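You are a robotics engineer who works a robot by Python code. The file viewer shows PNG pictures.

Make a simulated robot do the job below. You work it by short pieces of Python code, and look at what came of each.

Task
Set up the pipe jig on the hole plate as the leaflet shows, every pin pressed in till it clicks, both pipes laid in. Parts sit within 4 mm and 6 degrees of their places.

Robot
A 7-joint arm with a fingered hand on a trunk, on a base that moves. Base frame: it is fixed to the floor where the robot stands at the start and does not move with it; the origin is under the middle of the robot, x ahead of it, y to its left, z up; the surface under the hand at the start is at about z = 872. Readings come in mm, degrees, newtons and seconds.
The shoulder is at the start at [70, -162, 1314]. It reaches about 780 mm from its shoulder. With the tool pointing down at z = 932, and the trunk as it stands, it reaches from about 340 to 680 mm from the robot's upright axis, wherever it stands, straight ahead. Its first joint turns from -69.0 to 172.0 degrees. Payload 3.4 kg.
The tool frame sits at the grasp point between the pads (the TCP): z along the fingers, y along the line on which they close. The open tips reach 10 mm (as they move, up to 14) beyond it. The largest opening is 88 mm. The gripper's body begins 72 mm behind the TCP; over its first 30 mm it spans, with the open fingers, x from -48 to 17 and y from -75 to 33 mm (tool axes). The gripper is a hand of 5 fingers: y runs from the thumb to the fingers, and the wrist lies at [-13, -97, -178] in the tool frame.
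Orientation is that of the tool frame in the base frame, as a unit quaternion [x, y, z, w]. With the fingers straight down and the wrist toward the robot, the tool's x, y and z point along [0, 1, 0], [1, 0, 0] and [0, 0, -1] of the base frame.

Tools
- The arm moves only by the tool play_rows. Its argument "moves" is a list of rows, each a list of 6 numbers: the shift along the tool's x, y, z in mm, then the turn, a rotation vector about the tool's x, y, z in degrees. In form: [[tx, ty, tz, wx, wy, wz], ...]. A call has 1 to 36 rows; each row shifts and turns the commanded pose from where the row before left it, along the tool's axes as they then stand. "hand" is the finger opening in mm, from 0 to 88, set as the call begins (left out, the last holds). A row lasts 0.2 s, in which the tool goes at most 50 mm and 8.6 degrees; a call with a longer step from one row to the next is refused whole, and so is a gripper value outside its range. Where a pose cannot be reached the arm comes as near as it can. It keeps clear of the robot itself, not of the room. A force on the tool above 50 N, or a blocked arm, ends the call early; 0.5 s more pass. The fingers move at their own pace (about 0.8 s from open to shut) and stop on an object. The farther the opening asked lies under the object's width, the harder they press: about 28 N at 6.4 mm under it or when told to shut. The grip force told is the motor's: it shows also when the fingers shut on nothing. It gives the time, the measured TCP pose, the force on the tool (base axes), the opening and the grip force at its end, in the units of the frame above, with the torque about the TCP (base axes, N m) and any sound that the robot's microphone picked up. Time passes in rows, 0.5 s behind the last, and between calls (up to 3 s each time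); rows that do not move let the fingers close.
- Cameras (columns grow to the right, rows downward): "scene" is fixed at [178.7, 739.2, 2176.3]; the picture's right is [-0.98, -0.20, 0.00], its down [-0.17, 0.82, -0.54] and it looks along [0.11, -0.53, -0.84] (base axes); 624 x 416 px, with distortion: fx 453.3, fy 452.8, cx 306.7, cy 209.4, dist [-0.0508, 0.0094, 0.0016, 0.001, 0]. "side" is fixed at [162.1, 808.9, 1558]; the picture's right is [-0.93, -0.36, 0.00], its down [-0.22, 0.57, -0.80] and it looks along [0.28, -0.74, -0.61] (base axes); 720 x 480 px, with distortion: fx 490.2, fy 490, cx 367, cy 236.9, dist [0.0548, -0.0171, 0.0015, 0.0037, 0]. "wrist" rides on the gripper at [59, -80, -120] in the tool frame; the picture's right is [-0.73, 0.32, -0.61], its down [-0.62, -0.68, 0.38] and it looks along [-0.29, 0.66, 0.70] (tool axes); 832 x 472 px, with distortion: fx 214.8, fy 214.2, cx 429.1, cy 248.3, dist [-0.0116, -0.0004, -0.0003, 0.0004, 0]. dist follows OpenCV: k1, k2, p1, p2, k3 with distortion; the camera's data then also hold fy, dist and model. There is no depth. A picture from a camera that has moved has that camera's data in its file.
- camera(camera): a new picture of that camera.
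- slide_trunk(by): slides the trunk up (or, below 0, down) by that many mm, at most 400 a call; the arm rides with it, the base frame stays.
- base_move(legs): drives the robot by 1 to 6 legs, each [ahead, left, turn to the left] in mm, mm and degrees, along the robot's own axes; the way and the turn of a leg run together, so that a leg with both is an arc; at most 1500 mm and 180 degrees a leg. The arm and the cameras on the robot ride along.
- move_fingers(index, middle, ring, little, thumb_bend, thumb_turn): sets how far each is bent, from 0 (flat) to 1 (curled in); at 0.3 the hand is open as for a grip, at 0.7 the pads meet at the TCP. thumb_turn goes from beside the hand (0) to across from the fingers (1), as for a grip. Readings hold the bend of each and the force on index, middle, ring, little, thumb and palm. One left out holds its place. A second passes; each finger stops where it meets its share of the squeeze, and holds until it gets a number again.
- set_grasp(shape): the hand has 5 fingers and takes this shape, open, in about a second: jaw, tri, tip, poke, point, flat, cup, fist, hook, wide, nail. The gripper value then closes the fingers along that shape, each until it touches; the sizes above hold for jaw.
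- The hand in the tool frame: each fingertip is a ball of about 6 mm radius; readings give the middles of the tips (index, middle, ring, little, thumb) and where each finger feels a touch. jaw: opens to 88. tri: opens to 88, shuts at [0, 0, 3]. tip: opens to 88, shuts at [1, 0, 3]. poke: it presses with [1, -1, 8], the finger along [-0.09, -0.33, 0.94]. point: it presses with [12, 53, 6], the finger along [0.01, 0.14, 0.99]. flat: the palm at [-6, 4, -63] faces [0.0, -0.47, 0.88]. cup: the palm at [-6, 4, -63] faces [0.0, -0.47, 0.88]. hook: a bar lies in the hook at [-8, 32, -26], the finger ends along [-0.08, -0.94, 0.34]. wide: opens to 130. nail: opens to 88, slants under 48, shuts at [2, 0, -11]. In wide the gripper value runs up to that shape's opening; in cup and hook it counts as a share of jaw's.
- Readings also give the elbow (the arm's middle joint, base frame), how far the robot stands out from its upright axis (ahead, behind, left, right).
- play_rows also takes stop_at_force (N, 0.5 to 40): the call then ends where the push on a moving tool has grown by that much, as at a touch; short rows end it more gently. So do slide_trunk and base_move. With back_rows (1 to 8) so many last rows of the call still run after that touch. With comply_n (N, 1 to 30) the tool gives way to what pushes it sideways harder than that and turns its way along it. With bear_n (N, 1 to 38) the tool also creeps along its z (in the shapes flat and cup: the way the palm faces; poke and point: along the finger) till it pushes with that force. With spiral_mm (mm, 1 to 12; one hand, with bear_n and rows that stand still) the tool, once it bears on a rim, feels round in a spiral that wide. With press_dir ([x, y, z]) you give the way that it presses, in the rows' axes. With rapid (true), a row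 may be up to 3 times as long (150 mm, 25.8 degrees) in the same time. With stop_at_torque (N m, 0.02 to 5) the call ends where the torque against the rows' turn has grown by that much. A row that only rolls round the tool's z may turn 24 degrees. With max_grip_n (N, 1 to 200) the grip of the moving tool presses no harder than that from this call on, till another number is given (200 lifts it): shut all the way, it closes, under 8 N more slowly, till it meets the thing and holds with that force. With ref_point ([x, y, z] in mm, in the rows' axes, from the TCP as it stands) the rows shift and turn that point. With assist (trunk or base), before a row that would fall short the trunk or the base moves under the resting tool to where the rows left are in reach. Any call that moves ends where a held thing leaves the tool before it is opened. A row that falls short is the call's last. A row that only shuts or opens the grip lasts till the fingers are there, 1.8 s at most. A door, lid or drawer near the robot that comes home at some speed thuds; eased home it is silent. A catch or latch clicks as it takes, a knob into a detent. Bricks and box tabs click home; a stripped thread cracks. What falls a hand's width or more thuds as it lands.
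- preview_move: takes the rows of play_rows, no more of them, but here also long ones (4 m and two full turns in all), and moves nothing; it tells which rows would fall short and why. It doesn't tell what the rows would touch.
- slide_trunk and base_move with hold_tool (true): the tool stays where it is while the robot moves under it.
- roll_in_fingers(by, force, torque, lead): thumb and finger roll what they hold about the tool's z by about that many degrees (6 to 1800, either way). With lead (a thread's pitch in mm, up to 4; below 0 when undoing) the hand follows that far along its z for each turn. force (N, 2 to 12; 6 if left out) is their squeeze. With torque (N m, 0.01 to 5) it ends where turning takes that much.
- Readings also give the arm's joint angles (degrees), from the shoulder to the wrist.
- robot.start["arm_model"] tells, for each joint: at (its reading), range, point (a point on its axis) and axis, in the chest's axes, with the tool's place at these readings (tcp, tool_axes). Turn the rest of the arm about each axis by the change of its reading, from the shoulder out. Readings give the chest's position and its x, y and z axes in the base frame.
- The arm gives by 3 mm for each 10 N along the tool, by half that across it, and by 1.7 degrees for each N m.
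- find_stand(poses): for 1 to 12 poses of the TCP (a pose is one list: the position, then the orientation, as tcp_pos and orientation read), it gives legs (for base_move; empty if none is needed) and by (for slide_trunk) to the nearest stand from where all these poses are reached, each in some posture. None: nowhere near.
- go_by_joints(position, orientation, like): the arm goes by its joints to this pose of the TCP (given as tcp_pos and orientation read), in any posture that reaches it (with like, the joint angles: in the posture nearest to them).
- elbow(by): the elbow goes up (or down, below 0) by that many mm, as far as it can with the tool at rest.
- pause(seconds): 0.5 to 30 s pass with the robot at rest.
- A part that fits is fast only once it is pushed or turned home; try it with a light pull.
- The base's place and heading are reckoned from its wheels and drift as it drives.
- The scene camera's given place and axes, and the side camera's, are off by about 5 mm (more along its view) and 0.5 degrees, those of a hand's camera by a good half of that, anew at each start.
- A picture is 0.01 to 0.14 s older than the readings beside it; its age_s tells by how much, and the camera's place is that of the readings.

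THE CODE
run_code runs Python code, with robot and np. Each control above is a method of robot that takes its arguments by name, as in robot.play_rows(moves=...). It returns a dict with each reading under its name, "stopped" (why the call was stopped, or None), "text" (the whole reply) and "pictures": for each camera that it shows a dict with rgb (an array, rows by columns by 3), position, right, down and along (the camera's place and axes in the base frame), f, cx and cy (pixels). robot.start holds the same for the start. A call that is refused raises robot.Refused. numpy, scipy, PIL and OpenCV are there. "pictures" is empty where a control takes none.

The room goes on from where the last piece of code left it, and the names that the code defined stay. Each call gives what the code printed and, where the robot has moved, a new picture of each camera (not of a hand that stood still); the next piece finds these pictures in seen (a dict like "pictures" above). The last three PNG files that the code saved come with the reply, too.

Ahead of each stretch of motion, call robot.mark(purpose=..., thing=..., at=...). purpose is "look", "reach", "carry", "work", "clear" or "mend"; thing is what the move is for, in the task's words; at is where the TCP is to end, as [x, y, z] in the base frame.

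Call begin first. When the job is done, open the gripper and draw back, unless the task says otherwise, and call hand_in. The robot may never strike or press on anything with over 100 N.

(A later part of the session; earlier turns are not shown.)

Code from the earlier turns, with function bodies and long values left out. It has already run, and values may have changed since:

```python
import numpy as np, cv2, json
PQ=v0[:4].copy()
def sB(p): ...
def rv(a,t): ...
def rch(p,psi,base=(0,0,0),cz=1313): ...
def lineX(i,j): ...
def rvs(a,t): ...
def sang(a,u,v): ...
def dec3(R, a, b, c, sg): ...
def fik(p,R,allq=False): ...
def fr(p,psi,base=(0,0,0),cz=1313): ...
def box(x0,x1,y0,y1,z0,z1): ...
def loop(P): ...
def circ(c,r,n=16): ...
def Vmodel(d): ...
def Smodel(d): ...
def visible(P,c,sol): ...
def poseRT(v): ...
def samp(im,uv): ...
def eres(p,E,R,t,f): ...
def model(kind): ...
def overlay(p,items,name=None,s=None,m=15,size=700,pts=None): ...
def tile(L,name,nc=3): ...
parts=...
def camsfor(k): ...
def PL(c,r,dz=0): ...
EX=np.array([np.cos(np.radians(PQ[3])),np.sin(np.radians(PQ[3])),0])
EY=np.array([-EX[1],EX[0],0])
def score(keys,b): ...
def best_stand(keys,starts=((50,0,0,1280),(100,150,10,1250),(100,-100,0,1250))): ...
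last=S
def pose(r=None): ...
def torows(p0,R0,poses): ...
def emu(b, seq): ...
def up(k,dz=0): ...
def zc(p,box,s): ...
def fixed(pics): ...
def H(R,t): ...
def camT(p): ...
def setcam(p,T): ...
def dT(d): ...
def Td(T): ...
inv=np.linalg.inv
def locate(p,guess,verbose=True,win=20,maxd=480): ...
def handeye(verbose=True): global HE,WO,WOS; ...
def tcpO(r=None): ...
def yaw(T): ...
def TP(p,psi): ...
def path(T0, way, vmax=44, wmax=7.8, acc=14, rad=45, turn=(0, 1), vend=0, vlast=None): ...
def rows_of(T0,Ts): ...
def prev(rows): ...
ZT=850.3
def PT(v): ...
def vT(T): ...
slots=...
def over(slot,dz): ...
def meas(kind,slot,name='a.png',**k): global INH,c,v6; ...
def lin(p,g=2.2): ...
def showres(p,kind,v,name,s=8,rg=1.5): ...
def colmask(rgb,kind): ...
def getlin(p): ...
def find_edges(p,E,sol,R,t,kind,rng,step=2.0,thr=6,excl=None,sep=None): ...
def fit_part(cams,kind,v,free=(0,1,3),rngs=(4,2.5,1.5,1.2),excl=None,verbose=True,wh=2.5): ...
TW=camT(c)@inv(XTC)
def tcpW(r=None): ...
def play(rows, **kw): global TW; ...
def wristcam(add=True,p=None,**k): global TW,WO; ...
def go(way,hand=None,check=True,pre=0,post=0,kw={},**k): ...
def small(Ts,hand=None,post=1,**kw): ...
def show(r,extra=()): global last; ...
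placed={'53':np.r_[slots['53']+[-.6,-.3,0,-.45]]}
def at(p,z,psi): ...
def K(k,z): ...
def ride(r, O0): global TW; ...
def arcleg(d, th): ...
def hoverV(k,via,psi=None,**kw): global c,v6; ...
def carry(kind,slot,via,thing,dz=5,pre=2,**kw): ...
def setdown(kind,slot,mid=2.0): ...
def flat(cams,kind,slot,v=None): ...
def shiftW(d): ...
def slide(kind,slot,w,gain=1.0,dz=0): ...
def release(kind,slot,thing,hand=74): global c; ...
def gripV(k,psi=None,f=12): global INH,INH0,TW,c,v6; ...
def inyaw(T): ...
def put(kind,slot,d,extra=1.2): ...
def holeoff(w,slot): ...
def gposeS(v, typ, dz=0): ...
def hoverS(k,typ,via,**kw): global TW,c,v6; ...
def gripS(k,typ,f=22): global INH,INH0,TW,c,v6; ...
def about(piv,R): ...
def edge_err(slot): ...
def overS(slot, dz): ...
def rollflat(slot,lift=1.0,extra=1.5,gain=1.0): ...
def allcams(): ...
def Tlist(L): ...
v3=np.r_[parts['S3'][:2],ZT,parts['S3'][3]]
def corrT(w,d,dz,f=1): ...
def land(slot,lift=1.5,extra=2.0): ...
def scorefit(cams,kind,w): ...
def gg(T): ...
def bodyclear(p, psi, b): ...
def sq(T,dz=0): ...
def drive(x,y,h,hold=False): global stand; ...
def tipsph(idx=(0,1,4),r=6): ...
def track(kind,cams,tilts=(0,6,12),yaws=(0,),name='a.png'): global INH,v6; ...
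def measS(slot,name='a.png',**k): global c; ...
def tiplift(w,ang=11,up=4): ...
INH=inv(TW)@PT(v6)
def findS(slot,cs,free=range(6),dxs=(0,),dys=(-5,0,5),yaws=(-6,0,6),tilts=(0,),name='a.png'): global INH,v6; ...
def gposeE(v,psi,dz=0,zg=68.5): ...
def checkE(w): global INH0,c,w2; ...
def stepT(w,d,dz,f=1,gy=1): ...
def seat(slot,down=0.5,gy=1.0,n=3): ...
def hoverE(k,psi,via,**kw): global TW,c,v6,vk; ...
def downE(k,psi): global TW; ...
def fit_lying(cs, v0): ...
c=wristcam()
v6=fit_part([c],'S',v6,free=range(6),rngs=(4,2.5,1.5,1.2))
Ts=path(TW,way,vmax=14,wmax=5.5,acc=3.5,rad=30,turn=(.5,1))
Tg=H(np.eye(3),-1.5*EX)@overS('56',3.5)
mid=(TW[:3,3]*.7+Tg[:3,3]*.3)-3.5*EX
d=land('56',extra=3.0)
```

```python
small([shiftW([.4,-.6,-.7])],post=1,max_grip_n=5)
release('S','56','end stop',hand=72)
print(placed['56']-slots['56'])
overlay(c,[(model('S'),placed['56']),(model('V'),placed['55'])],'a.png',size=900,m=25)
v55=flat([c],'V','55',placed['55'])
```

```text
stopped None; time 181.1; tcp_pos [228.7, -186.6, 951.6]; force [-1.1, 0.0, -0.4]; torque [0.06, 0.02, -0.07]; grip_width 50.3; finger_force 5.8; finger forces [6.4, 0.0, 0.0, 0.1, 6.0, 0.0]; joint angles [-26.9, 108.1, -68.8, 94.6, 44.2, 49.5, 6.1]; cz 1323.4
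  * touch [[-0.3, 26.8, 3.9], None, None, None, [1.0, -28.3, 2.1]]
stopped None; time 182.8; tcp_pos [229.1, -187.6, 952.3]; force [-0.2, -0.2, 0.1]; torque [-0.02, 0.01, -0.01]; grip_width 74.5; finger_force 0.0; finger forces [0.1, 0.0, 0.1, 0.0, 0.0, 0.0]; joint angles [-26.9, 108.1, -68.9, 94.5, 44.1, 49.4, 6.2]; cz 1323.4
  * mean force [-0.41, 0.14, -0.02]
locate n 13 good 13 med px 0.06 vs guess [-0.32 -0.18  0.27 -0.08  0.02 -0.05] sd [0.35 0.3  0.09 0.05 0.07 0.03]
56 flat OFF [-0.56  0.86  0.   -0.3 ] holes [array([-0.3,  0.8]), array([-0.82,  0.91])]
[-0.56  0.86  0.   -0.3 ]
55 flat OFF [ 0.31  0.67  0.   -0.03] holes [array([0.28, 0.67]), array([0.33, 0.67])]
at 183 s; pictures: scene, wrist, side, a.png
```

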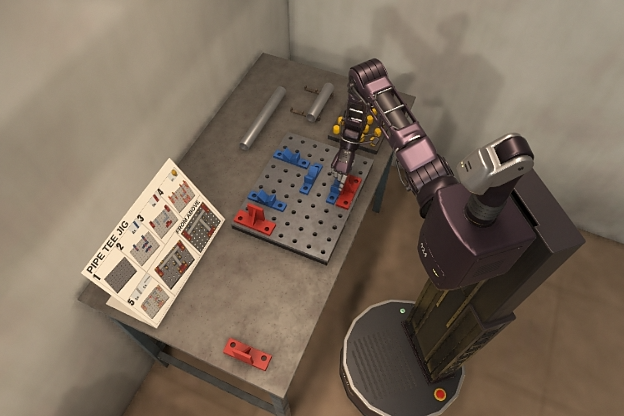

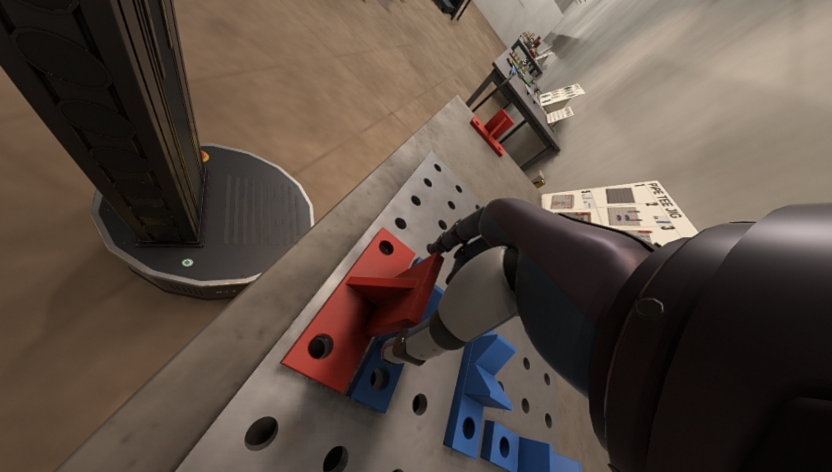

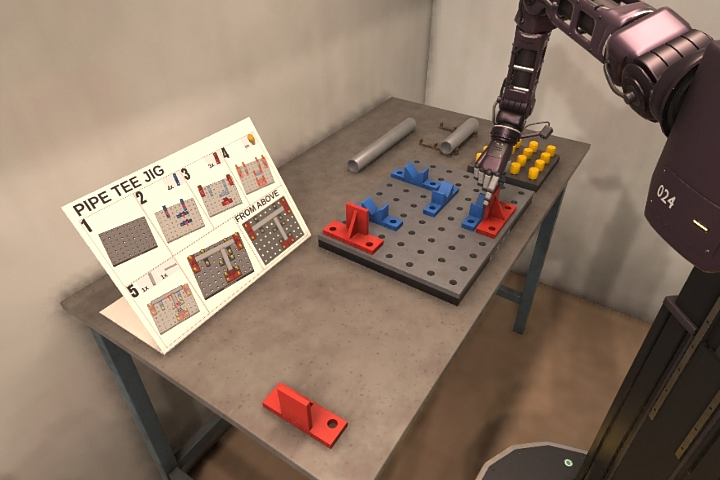

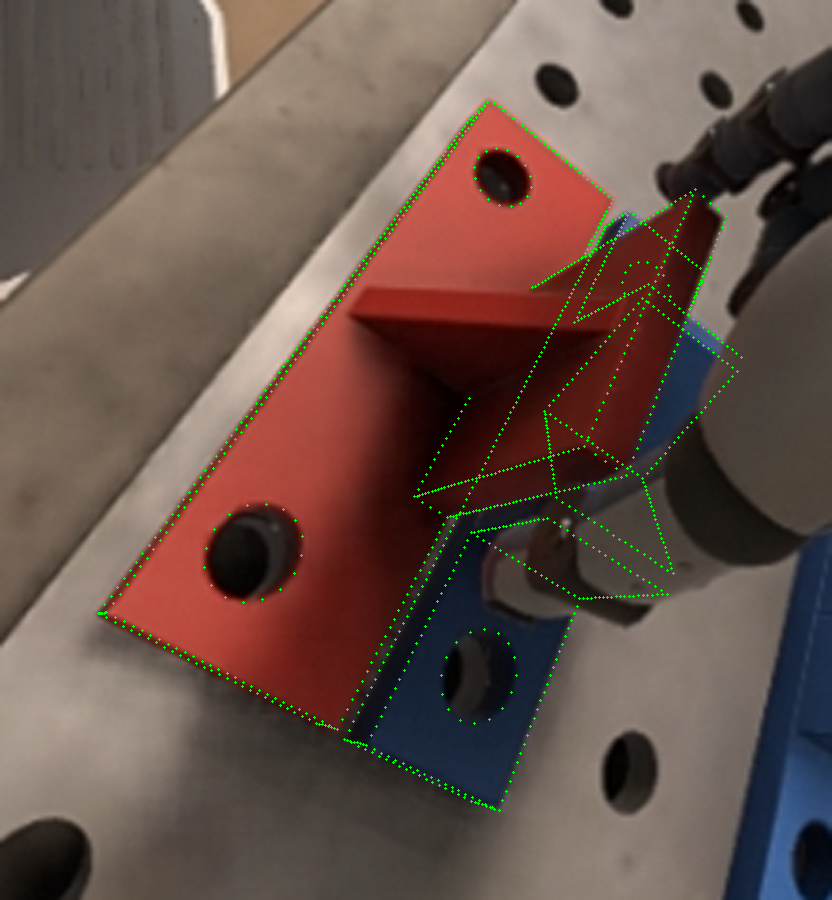

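```python
print(v3,parts['S3'])
k='S3';vk=np.r_[parts[k][:2],ZT,parts[k][3]]
Th=gposeE(vk,-11,24)
p0=TW[:3,3]
way=[p0+[0,0,45],np.r_[Th[:2,3]+[-12,-45],985],Th]
Ts=path(TW,way,turn=(.08,.85));rows=rows_of(TW,Ts);print(len(rows),prev(rows))
r=robot.preview_move(moves=rows);print(r['text'])
```

```text
[414.82 418.11 850.3  -11.12] [414.82 418.11 850.3  -11.12]
20 None
every row is in reach
fingertips at the last pose, as now bent (base frame): [[464.0, 427.0, 935.0], [419.0, 429.0, 979.0], [414.0, 415.0, 987.0], [411.0, 406.0, 992.0], [381.0, 445.0, 936.0]]
at 183 s; pictures: scene, wrist, side
```

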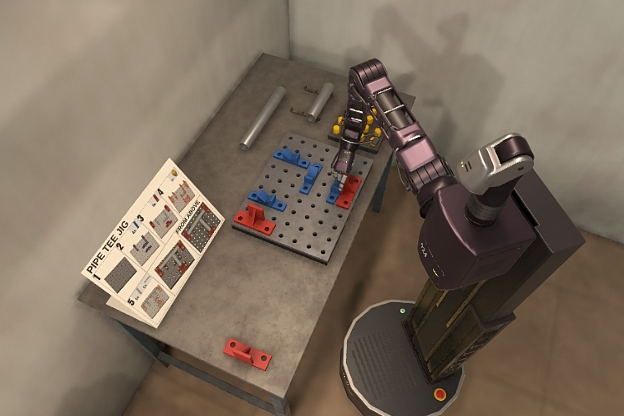

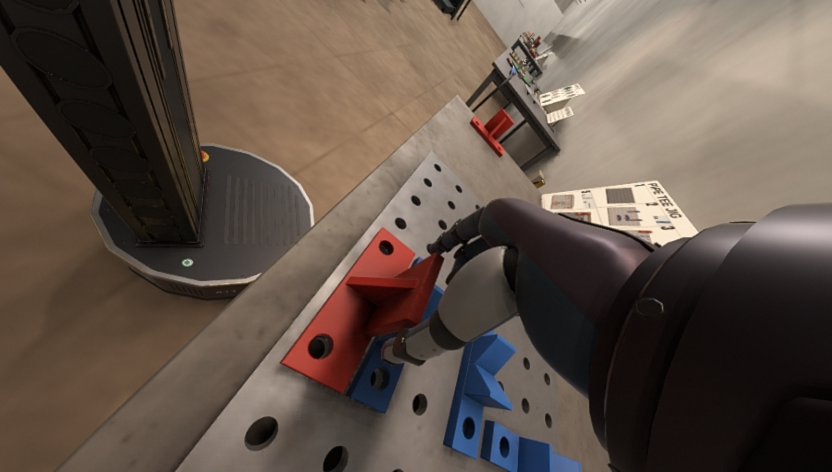

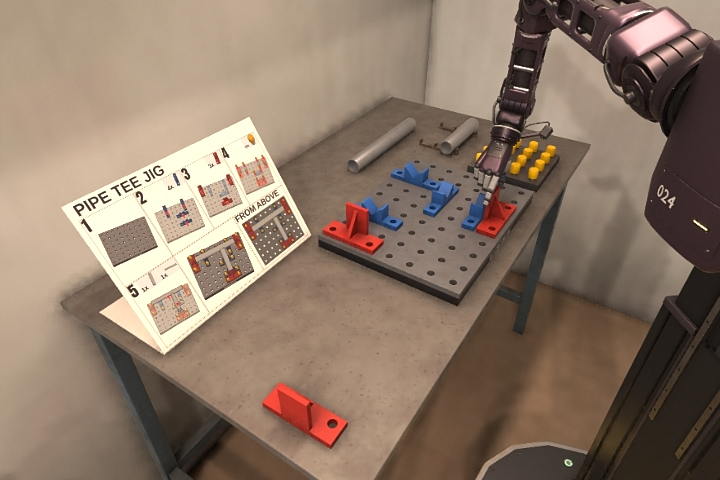

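```python
hoverE('S3',-11,way[:-1],turn=(.08,.85))
INH0=inv(TW)@PT(v6)
print([(INH0@[s,25.4,66,1])[:3] for s in(-28,28)],last['fingertips'])
```

```text
stopped None; time 188.9; tcp_pos [422.7, 435.1, 938.2]; force [-0.1, 0.3, 0.0]; torque [0.01, -0.01, 0.01]; grip_width 74.5; finger_force 0.0; finger forces [0.0, 0.0, 0.0, 0.0, 0.0, 0.0]; joint angles [76.9, -1.2, -115.7, 51.4, 56.0, -70.6, 110.5]; cz 1318.9
rows 20 W [420.27 442.21 942.82] yaw -11.12
locate: only 0 holes
S [418.99 416.33 855.77 -11.45] n [311] mad 0.18
vs first [ 4.17 -1.78  5.47 -0.33] 282
[array([ -0.08, -24.12,  21.05]), array([-0.4 , 31.88, 21.05])] [[1.4, 41.5, 3.7], [-6.4, -2.6, -40.1], [-20.1, -4.5, -45.7], [-31.5, -6.8, -52.2], [1.6, -43.0, 3.2]]
at 189 s; pictures: scene, wrist, side, b.png
```

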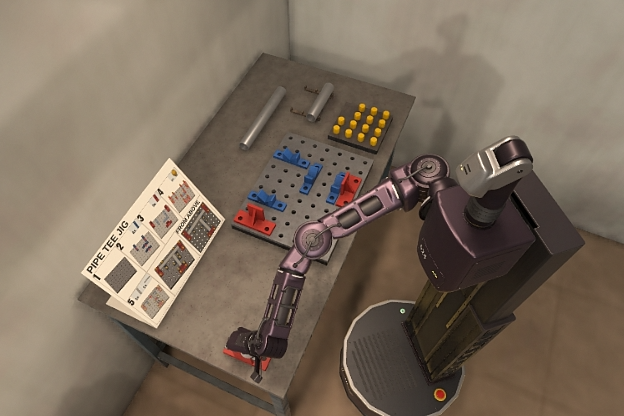

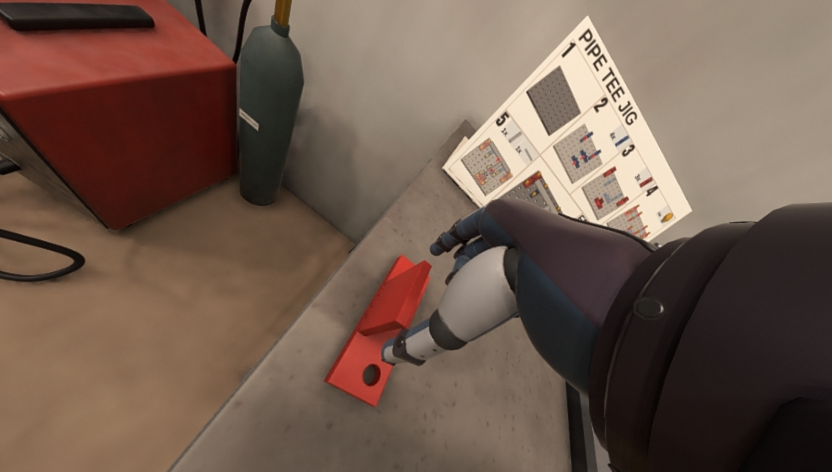

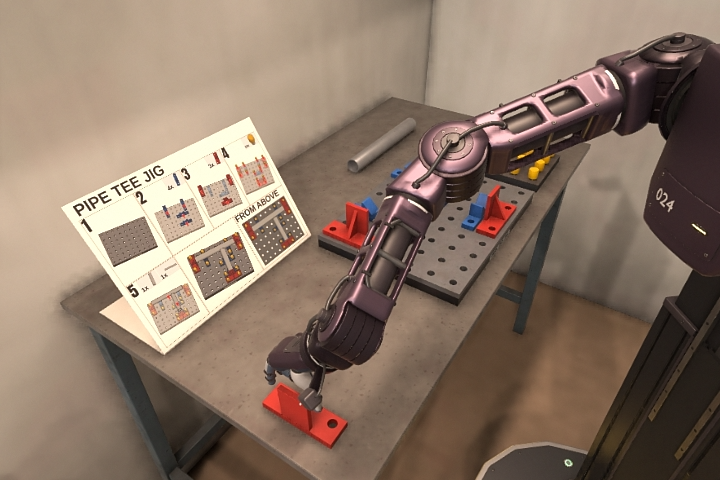

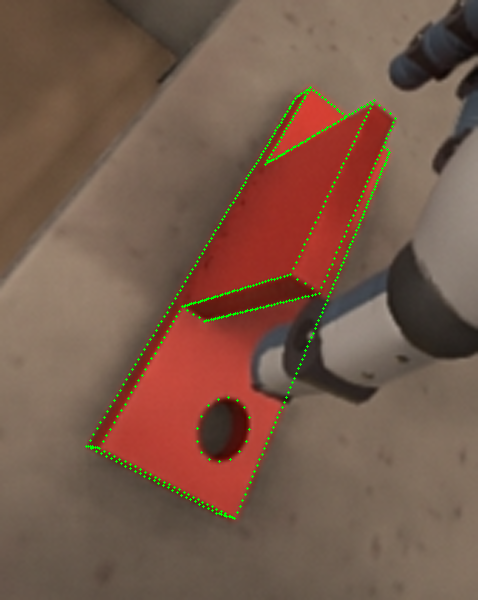

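```python
Tg=TW@H(rv([0,0,1],np.radians(.3)),[-.85,3.9,22.3])
go([(TW@[-.85,3.9,7,1])[:3],Tg],turn=(0,.5),rad=8,acc=8,post=1)
c=wristcam()
v6=fit_part([c],'S',v6,free=(0,1,2,3),rngs=(4,2.5,1.5,1.2));v6=fit_part([c],'S',np.r_[v6,0,0],free=range(6),rngs=(2.5,1.5,1.2))
INH0=inv(TW)@PT(v6)
print([(INH0@[s,25.4,62,1])[:3] for s in(-28,28)],last['fingertips'])
overlay(c,[(model('S'),v6)],'a.png',size=900,m=25,pts=tipsph((0,4)))
```

```text
stopped None; time 190.2; tcp_pos [426.2, 432.1, 915.0]; force [-0.2, -0.7, -0.2]; torque [-0.05, 0.03, -0.01]; grip_width 74.5; finger_force 0.0; finger forces [0.0, 0.0, 0.0, 0.0, 0.0, 0.0]; joint angles [70.7, -2.3, -109.6, 44.4, 49.2, -69.4, 106.6]; cz 1323.3
rows 5 W [423.94 440.62 920.52] yaw -11.42
locate: only 0 holes
S [419.1  416.68 856.39 -11.91] n [277] mad 0.19
S [419.19 417.11 856.36 -11.62   0.6    0.1 ] n [278] mad 0.18
[array([  0.86, -27.8 ,   1.84]), array([ 0.66, 28.2 ,  1.94])] [[1.4, 41.5, 3.7], [-6.4, -2.6, -40.1], [-20.1, -4.5, -45.7], [-31.5, -6.8, -52.2], [1.6, -43.0, 3.2]]
at 190 s; pictures: scene, wrist, side, a.png
```

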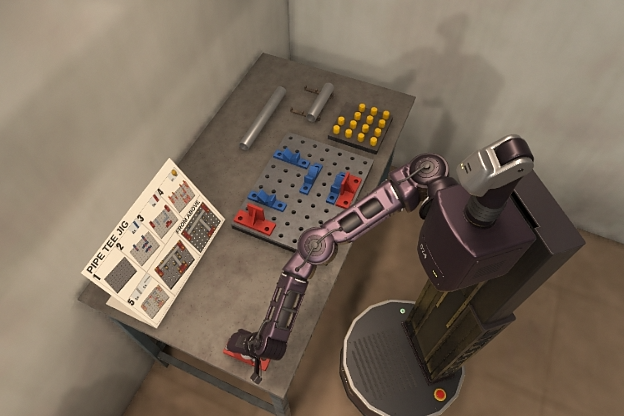

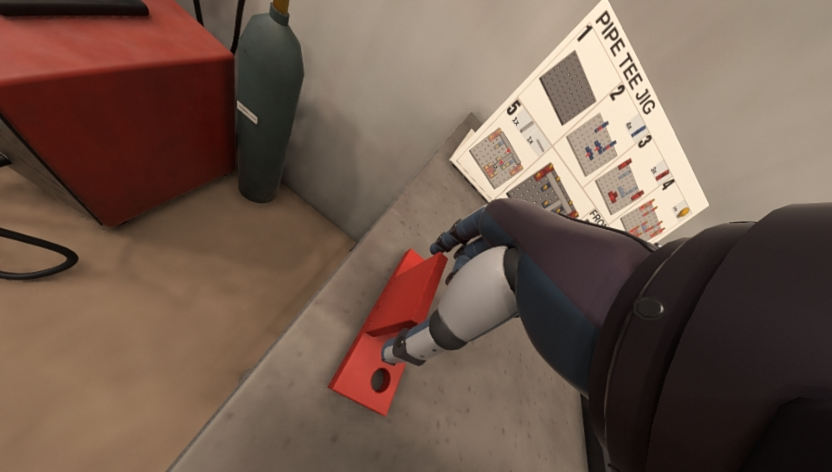

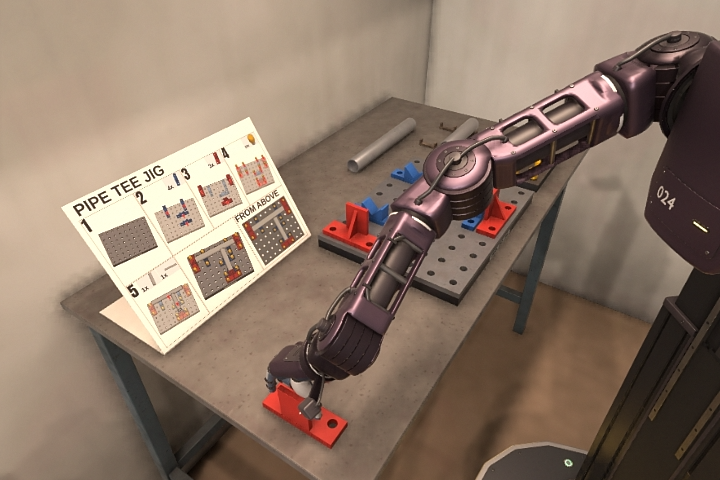

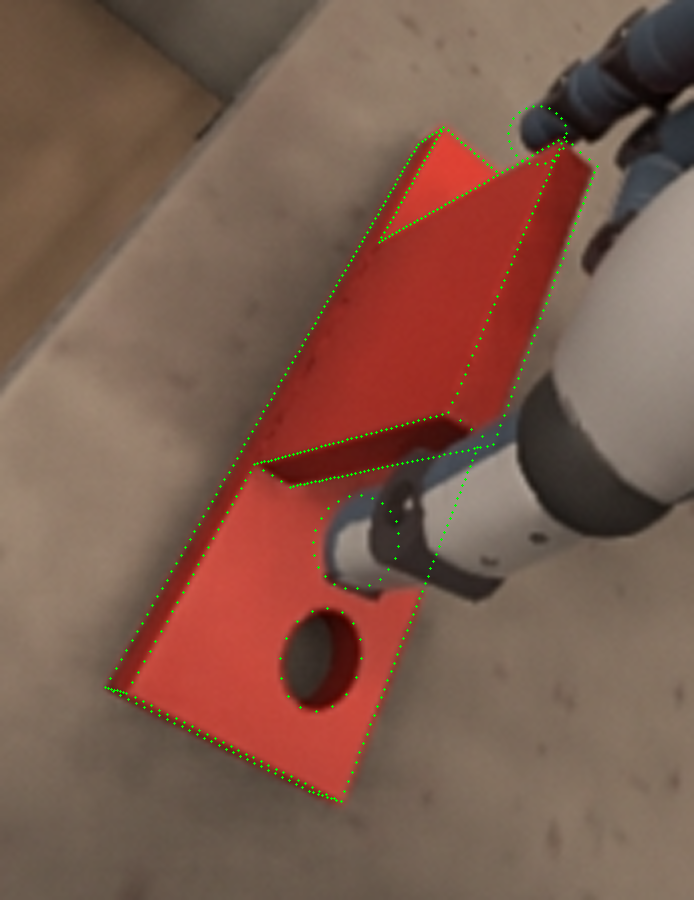

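```python
play([[0]*6]*5,hand=0,max_grip_n=13)
print(last['fingertips'])
c=wristcam()
v6=fit_part([c],'S',v6,free=range(6),rngs=(2.5,1.5,1.2))
INH0=inv(TW)@PT(v6)
print([(INH0@[s,25.4,62,1])[:3] for s in(-28,28)])
print([(inv(INH0)@np.r_[last['fingertips'][i],1])[:3] for i in(0,4)])
overlay(c,[(model('S'),v6)],'a.png',size=900,m=25,pts=tipsph((0,4)))
```

```text
stopped None; time 193.3; tcp_pos [426.2, 432.4, 914.9]; force [-0.7, -0.9, -0.4]; torque [-0.04, -0.02, 0.05]; grip_width 49.8; finger_force 13.4; finger forces [12.0, 0.1, 0.0, 0.0, 11.7, 0.0]; joint angles [70.8, -2.3, -109.7, 44.5, 49.1, -69.4, 106.8]; cz 1323.2
  * mean force [0.02, -0.23, 0.04]
  * touch [[0.6, 26.4, 3.7], None, None, None, [0.0, -28.5, 3.1]]
[[0.6, 30.2, 4.2], [-6.9, -2.8, -47.6], [-20.7, -4.4, -54.3], [-30.1, -5.8, -58.4], [0.3, -33.2, 3.6]]
locate: only 0 holes
S [418.99 416.86 856.43 -11.7    0.61   0.31] n [265] mad 0.17
[array([  0.6 , -27.69,   1.67]), array([ 0.33, 28.31,  1.97])]
[array([29.9 , 25.65, 59.78]), array([-33.5 ,  25.05,  60.04])]
at 193 s; pictures: scene, wrist, side, a.png
```

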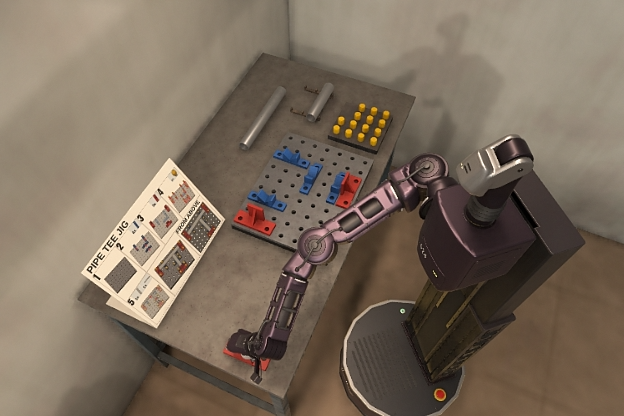

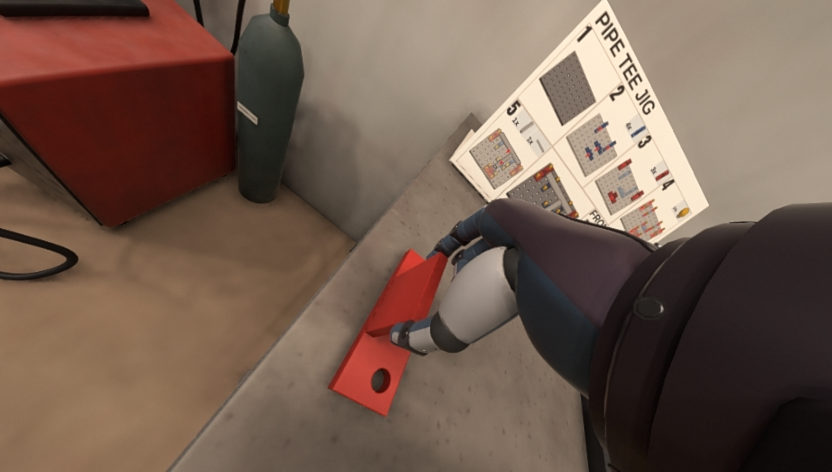

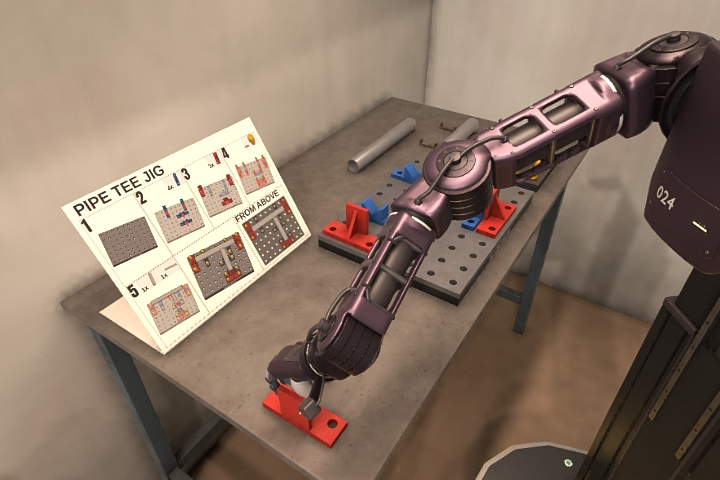

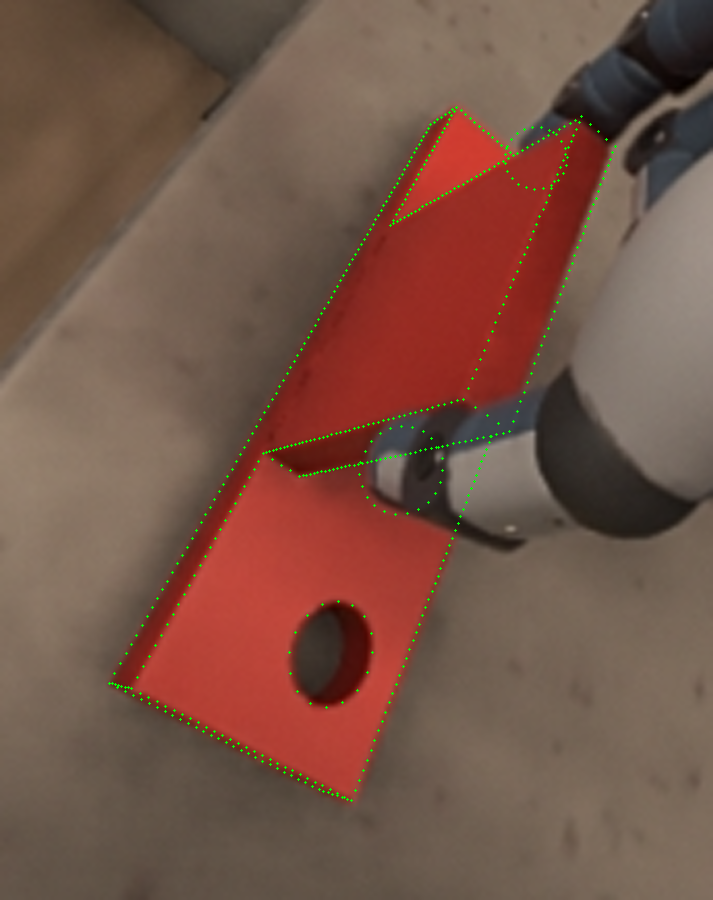

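```python
PIV=np.array([0,25.3,62.5])
robot.mark(purpose='carry',thing='end stop',at=gposeE(slots['81'],-12,zg=66)[:3,3].round().tolist())
def cr(T):
    q=T[:3,3]-PQ[:3];return (4-q@EY/50,3-q@EX/50)
def PZ(c_,r_,z): return PL(c_,r_,z-PQ[2])
p0=TW[:3,3];print(cr(TW))
way=[p0+[0,0,18]-14*EY,PZ(-3.6,4.3,938),PZ(-2,4.25,968),TP(PZ(.8,4.15,966),-12)]
Ts=path(TW,way,vmax=20,acc=4,rad=35)
for T in Ts: print('col %.2f row %.2f z %.1f'%(*cr(T),T[2,3]),end=' | ')
way2=[PZ(3.2,3.55,1010),PZ(6.3,3.3,1010),PZ(7.7,2.3,985),TP(PZ(7.82,1,966),-12)]
Ts2=path(Ts[-1],way2,vmax=20,acc=4,rad=45);print()
for T in Ts2: print('col %.2f row %.2f z %.1f'%(*cr(T),T[2,3]),end=' | ')
print(len(Ts),len(Ts2),prev(rows_of(TW,Ts)),prev(rows_of(TW,(Ts+Ts2)[1::2])))
```

```text
(np.float64(-7.985926339269195), np.float64(4.372745071507605))
col -7.95 row 4.37 z 922.8 | col -7.87 row 4.37 z 928.2 | col -7.69 row 4.37 z 934.0 | col -7.41 row 4.37 z 937.3 | col -7.04 row 4.36 z 938.4 | col -6.65 row 4.35 z 938.4 | col -6.25 row 4.35 z 938.3 | col -5.86 row 4.34 z 938.3 | col -5.47 row 4.33 z 938.2 | col -5.07 row 4.33 z 938.2 | col -4.68 row 4.32 z 938.1 | col -4.29 row 4.31 z 938.1 | col -3.89 row 4.30 z 939.1 | col -3.51 row 4.30 z 942.1 | col -3.13 row 4.29 z 947.1 | col -2.76 row 4.27 z 953.8 | col -2.38 row 4.26 z 960.2 | col -2.00 row 4.25 z 964.7 | col -1.61 row 4.24 z 967.1 | col -1.22 row 4.22 z 967.4 | col -0.83 row 4.21 z 967.2 | col -0.43 row 4.19 z 966.9 | col -0.07 row 4.18 z 966.6 | col 0.23 row 4.17 z 966.4 | col 0.46 row 4.16 z 966.2 | col 0.64 row 4.16 z 966.1 | col 0.75 row 4.15 z 966.0 | col 0.80 row 4.15 z 966.0 | 
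col 0.85 row 4.14 z 967.0 | col 0.98 row 4.10 z 969.3 | col 1.18 row 4.05 z 973.0 | col 1.45 row 3.99 z 978.0 | col 1.79 row 3.90 z 984.2 | col 2.16 row 3.81 z 990.9 | col 2.52 row 3.72 z 997.5 | col 2.90 row 3.64 z 1002.9 | col 3.28 row 3.57 z 1006.8 | col 3.67 row 3.52 z 1009.1 | col 4.07 row 3.48 z 1010.0 | col 4.47 row 3.45 z 1010.0 | col 4.86 row 3.42 z 1010.0 | col 5.26 row 3.38 z 1010.0 | col 5.66 row 3.34 z 1009.7 | col 6.04 row 3.26 z 1008.3 | col 6.41 row 3.13 z 1005.4 | col 6.76 row 2.95 z 1001.3 | col 7.08 row 2.74 z 996.0 | col 7.36 row 2.48 z 990.2 | col 7.58 row 2.17 z 984.2 | col 7.71 row 1.85 z 978.6 | col 7.77 row 1.56 z 974.2 | col 7.79 row 1.33 z 970.8 | col 7.81 row 1.16 z 968.3 | col 7.82 row 1.05 z 966.7 | col 7.82 row 1.00 z 966.0 | 28 27 None None
at 193 s; pictures: scene, wrist, side
```

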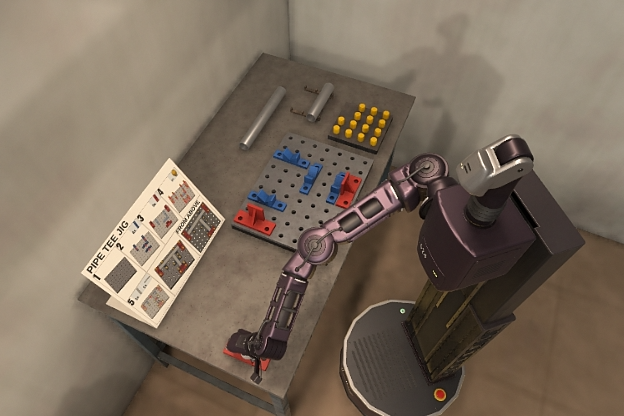

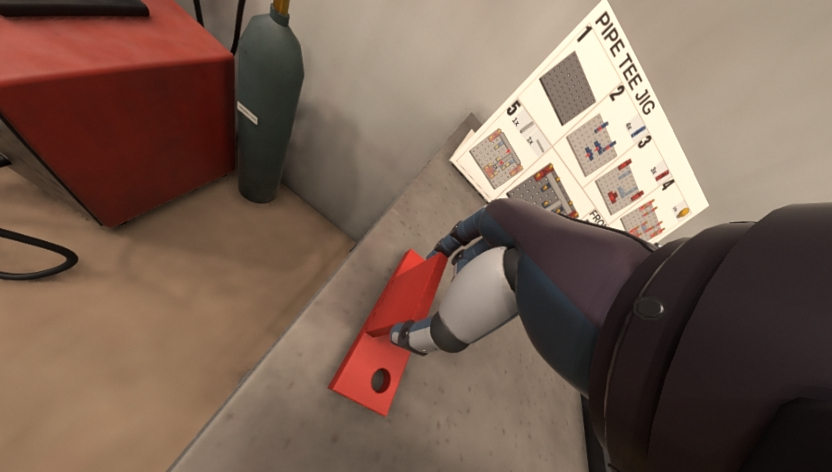

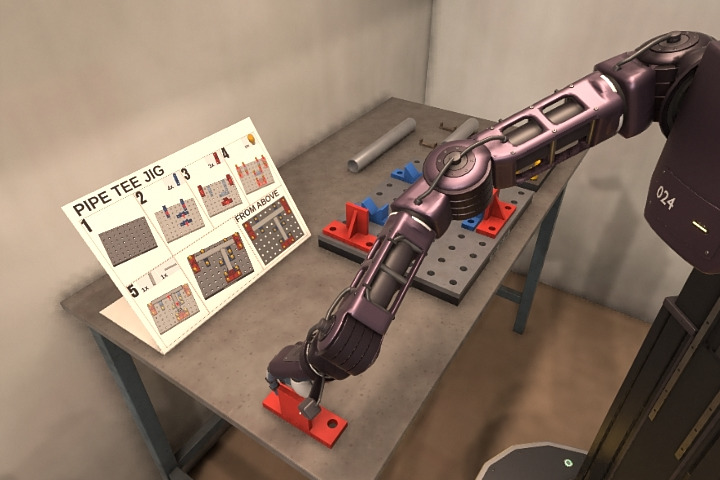

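```python
way=[p0+[0,0,22]-12*EY,PZ(-3.6,4.3,941),PZ(-2,4.25,969),TP(PZ(.8,4.15,967),-12)]
go(way,vmax=20,acc=4,rad=35)
c=wristcam();track('S',allcams(),tilts=(8,14),yaws=(-4,0,4))
print([(inv(INH)@np.r_[last['fingertips'][i],1])[:3] for i in(0,4)]);edge_err('81');print(TW[:3,3],cr(TW))
```

```text
stopped None; time 199.9; tcp_pos [339.0, 3.3, 965.3]; force [-0.1, -0.2, -8.7]; torque [0.04, -0.04, 0.0]; grip_width 51.2; finger_force 13.1; finger forces [11.6, 0.1, 0.0, 0.1, 11.5, 0.0]; joint angles [79.6, 84.3, -126.1, 132.2, 15.1, -70.7, 116.8]; cz 1322.5
  * touch [[0.0, 26.7, 3.4], None, None, None, [0.4, -28.5, 3.5]]
rows 28 W [342.44   8.81 966.99] yaw -12.00
locate n 14 good 14 med px 0.10 vs guess [-3.28  1.9   0.23  0.11  0.06 -0.22] sd [0.31 0.39 0.21 0.09 0.08 0.04]
track (np.int64(689), array([338.69,   2.51, 893.22, -12.05,  14.3 ,   0.26]), 14, 0) pivot in hand [ 1.07 -0.18  4.29] inyaw 0.0
[array([30.38, 25.01, 62.84]), array([-33.02,  24.59,  63.22])]
edge OFF [-81.95 379.23   4.84   0.16] roll 14.3 pitch 0.3
[340.82  10.26 964.32] (np.float64(0.7783947248232135), np.float64(4.187838512979278))
at 200 s; pictures: scene, wrist, side, a.png
```

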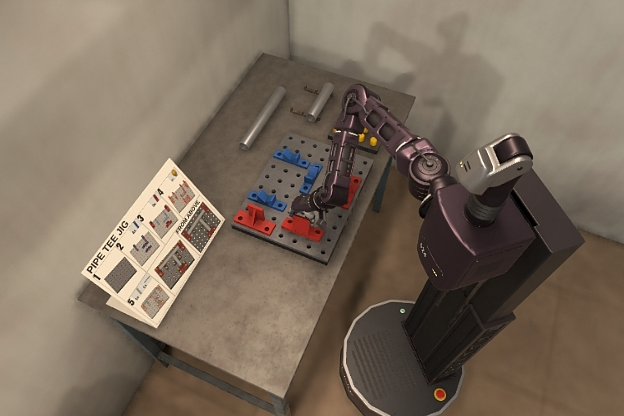

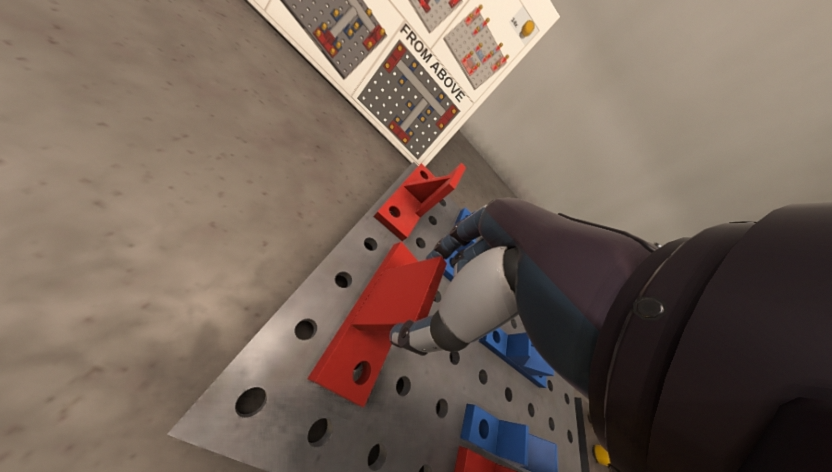

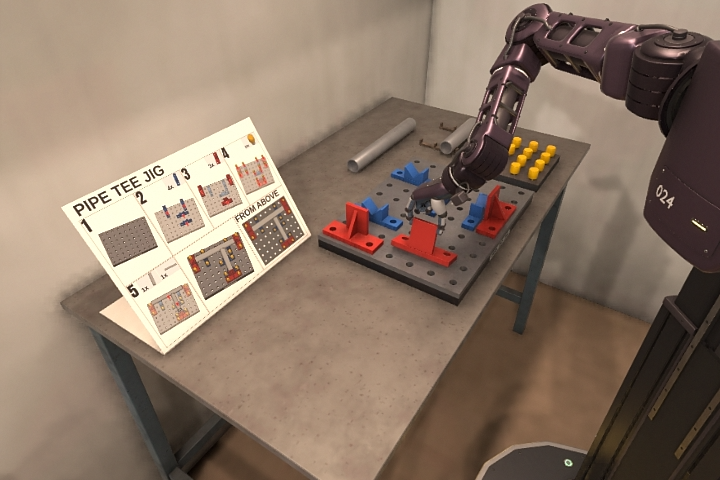

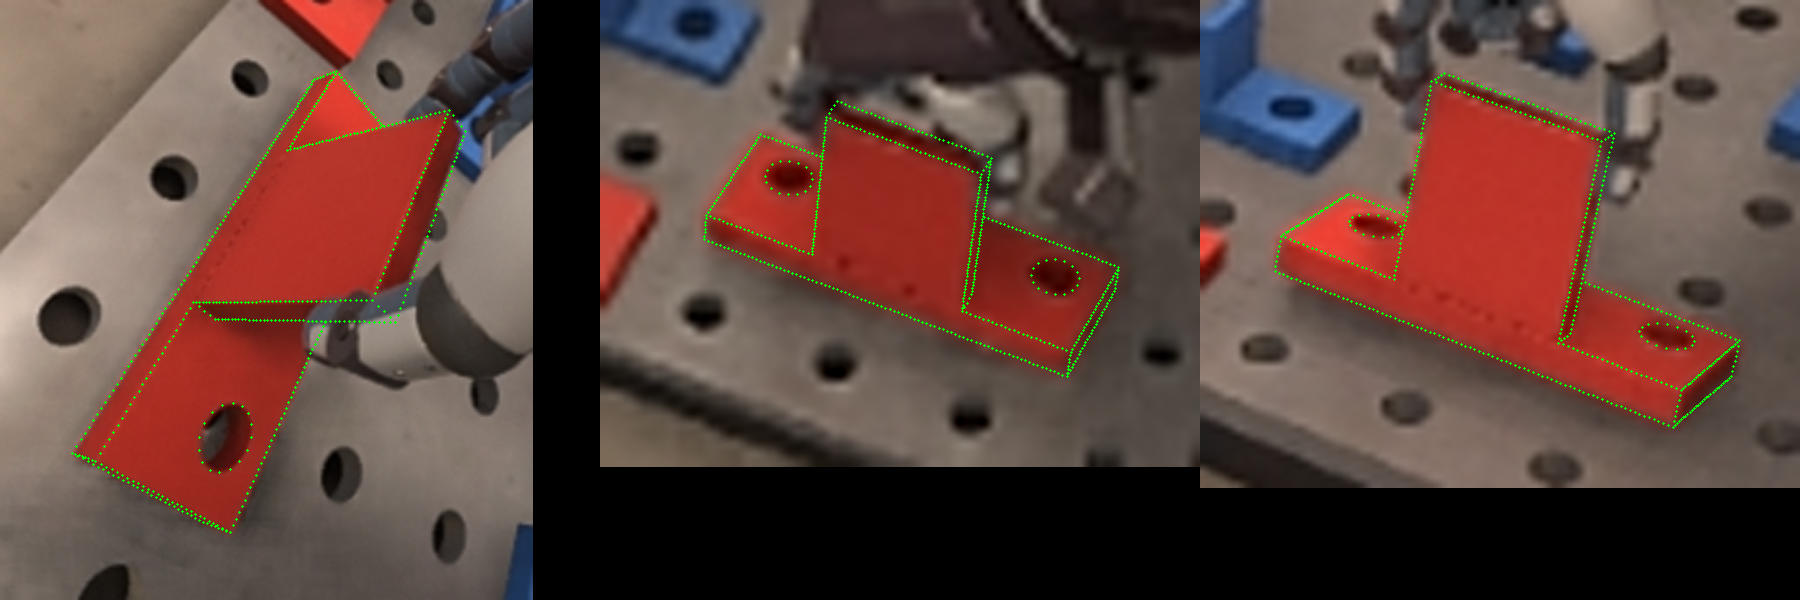

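```python
PIV=np.array([0,24.9,63.2])
Tg=overS('81',6);print(cr(Tg),Tg[2,3])
way2=[PZ(3.0,3.6,1013),PZ(6.4,3.3,1013),PZ(7.72,2.3,987),Tg]
go(way2,vmax=20,acc=4,rad=45,post=1)
d=measS('81',tilts=(8,14),yaws=(-2,2))
print([(inv(INH)@np.r_[last['fingertips'][i],1])[:3] for i in(0,4)], 'EX,EY off',d[:2]@EX[:2],d[:2]@EY[:2])
```

```text
edge OFF [-81.95 379.23   4.84   0.16] roll 14.3 pitch 0.3
(np.float64(7.8487741302158724), np.float64(0.9901106533862536)) 965.4824727011379
stopped None; time 206.5; tcp_pos [417.4, -377.8, 965.7]; force [0.0, 0.3, -8.2]; torque [0.01, 0.01, -0.02]; grip_width 50.4; finger_force 13.6; finger forces [12.0, 0.0, 0.1, 0.0, 11.7, 0.1]; joint angles [12.9, 93.4, -82.3, 52.1, 25.0, 18.8, 104.8]; cz 1321.1
  * touch [[0.2, 26.3, 4.3], None, None, None, [1.2, -28.6, 3.2]]
rows 29 W [ 422.79 -368.97  965.48] yaw -11.96
locate n 12 good 12 med px 0.08 vs guess [-0.49 -2.05  0.77 -0.19  0.09  0.  ] sd [0.22 0.28 0.29 0.06 0.08 0.05]
track (np.int64(510), array([ 422.25, -375.08,  893.12,  -13.25,   14.86,    0.29]), 14, -2) pivot in hand [ 0.83 -0.18  4.85] inyaw -0.9
edge OFF [ 1.63  1.67  4.6  -1.04] roll 14.9 pitch 0.3
[array([30.38, 25.43, 63.87]), array([-32.42,  24.8 ,  63.34])] EX,EY off 1.2456859838436747 1.9775913588978298
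at 206 s; pictures: scene, wrist, side, a.png
```

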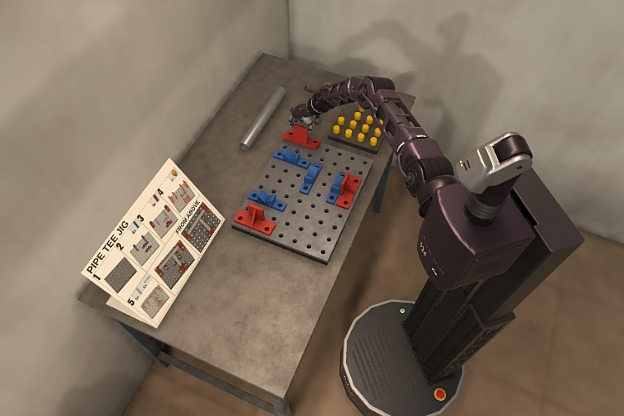

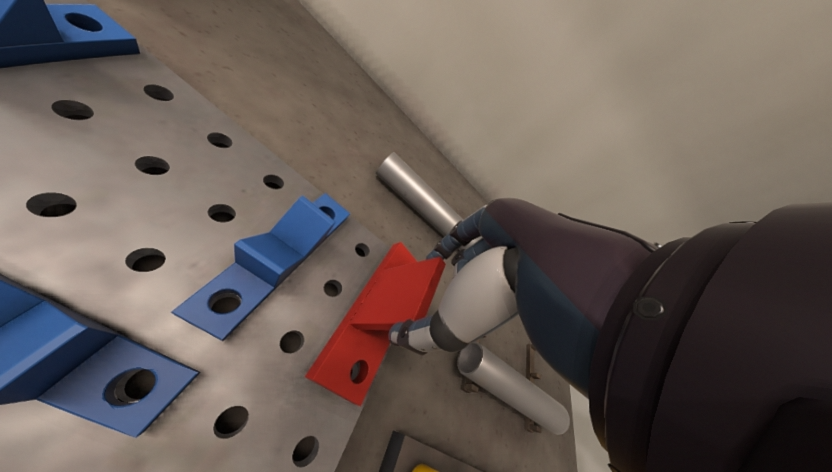

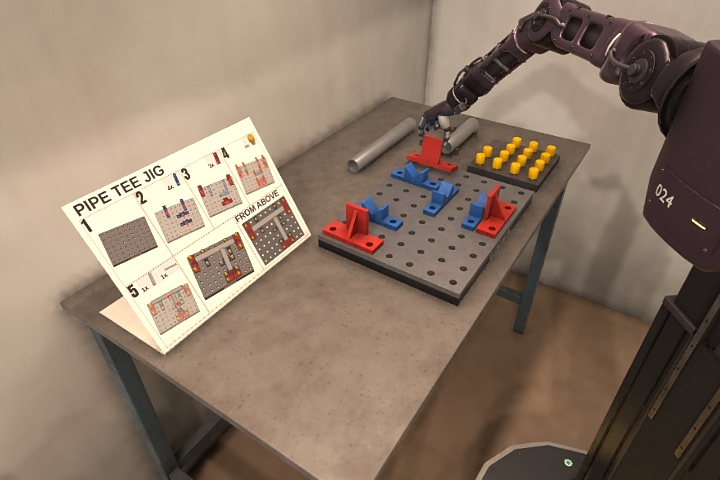

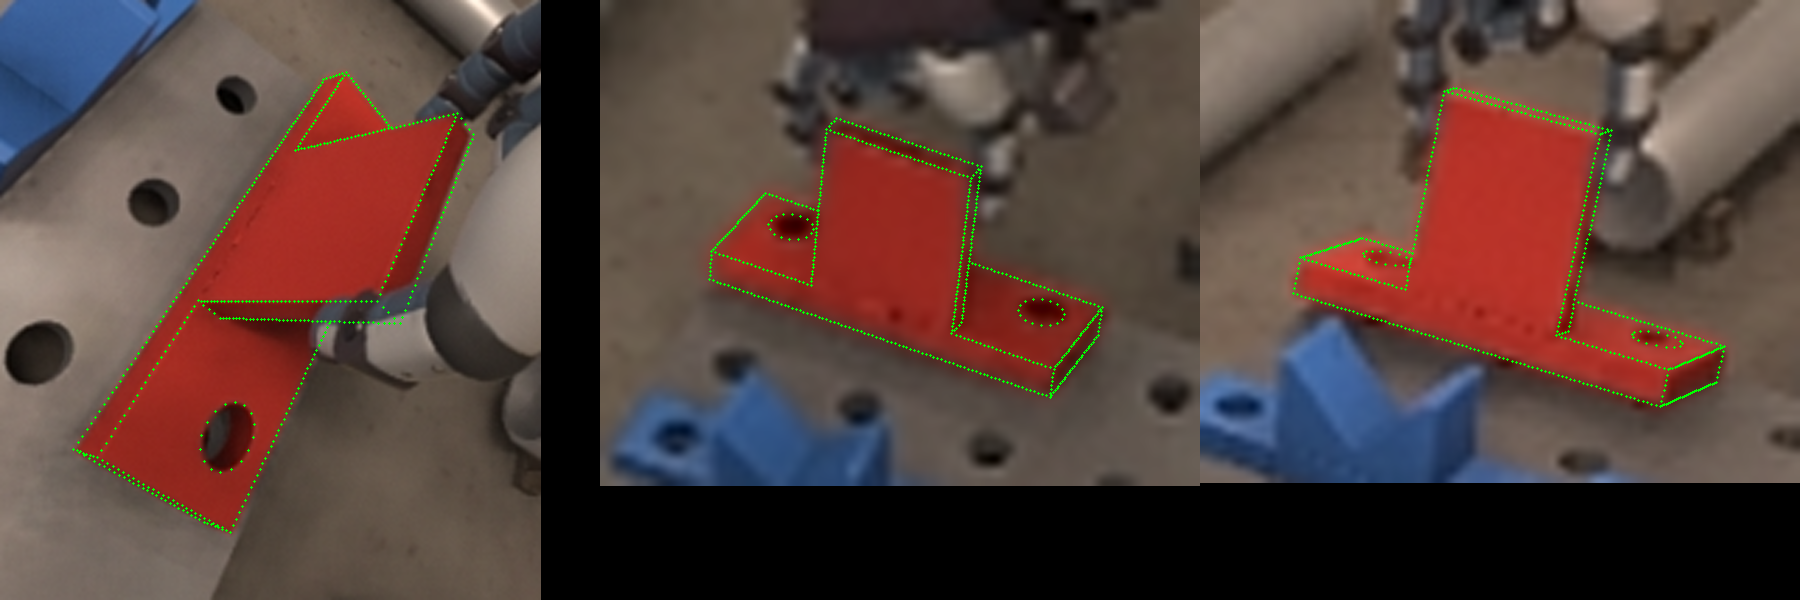

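```python
PIV=np.array([0,25.1,63.6])
d=land('81',extra=3.5)
w=flat([c],'S','81')
print([(inv(INH)@np.r_[last['fingertips'][i],1])[:3] for i in(0,4)])
```

```text
land: turn -1.0 corner off [1.24 1.16 4.44]
stopped None; time 208.6; tcp_pos [416.8, -363.7, 952.8]; force [-0.2, 0.0, -2.5]; torque [0.0, 0.0, 0.01]; grip_width 50.9; finger_force 13.4; finger forces [12.2, 0.0, 0.1, 0.0, 11.3, 0.0]; joint angles [13.6, 92.5, -82.3, 54.5, 27.9, 16.3, 100.5]; cz 1320.8
  * touch [[0.2, 27.6, 4.1], None, None, None, [-1.4, -29.2, 2.9]]
locate n 12 good 12 med px 0.09 vs guess [ 2.74  0.15 -3.14 -0.04  0.1   0.05] sd [0.22 0.26 0.26 0.06 0.09 0.04]
track (np.int64(690), array([ 419.72, -379.13,  884.51,  -10.13,    0.25,   -0.  ]), 0, 0) pivot in hand [-1.01 -0.2   4.48] inyaw 1.3
edge OFF [-0.99 -2.86 -0.23  2.01] roll 0.3 pitch -0.0
81 flat OFF [-1.01 -2.86  0.    2.  ] holes [array([-1.35, -4.58]), array([-0.67, -1.15])]
[array([30.42, 26.16, 63.87]), array([-32.89,  26.12,  65.66])]
at 209 s; pictures: scene, wrist, side, a.png
```

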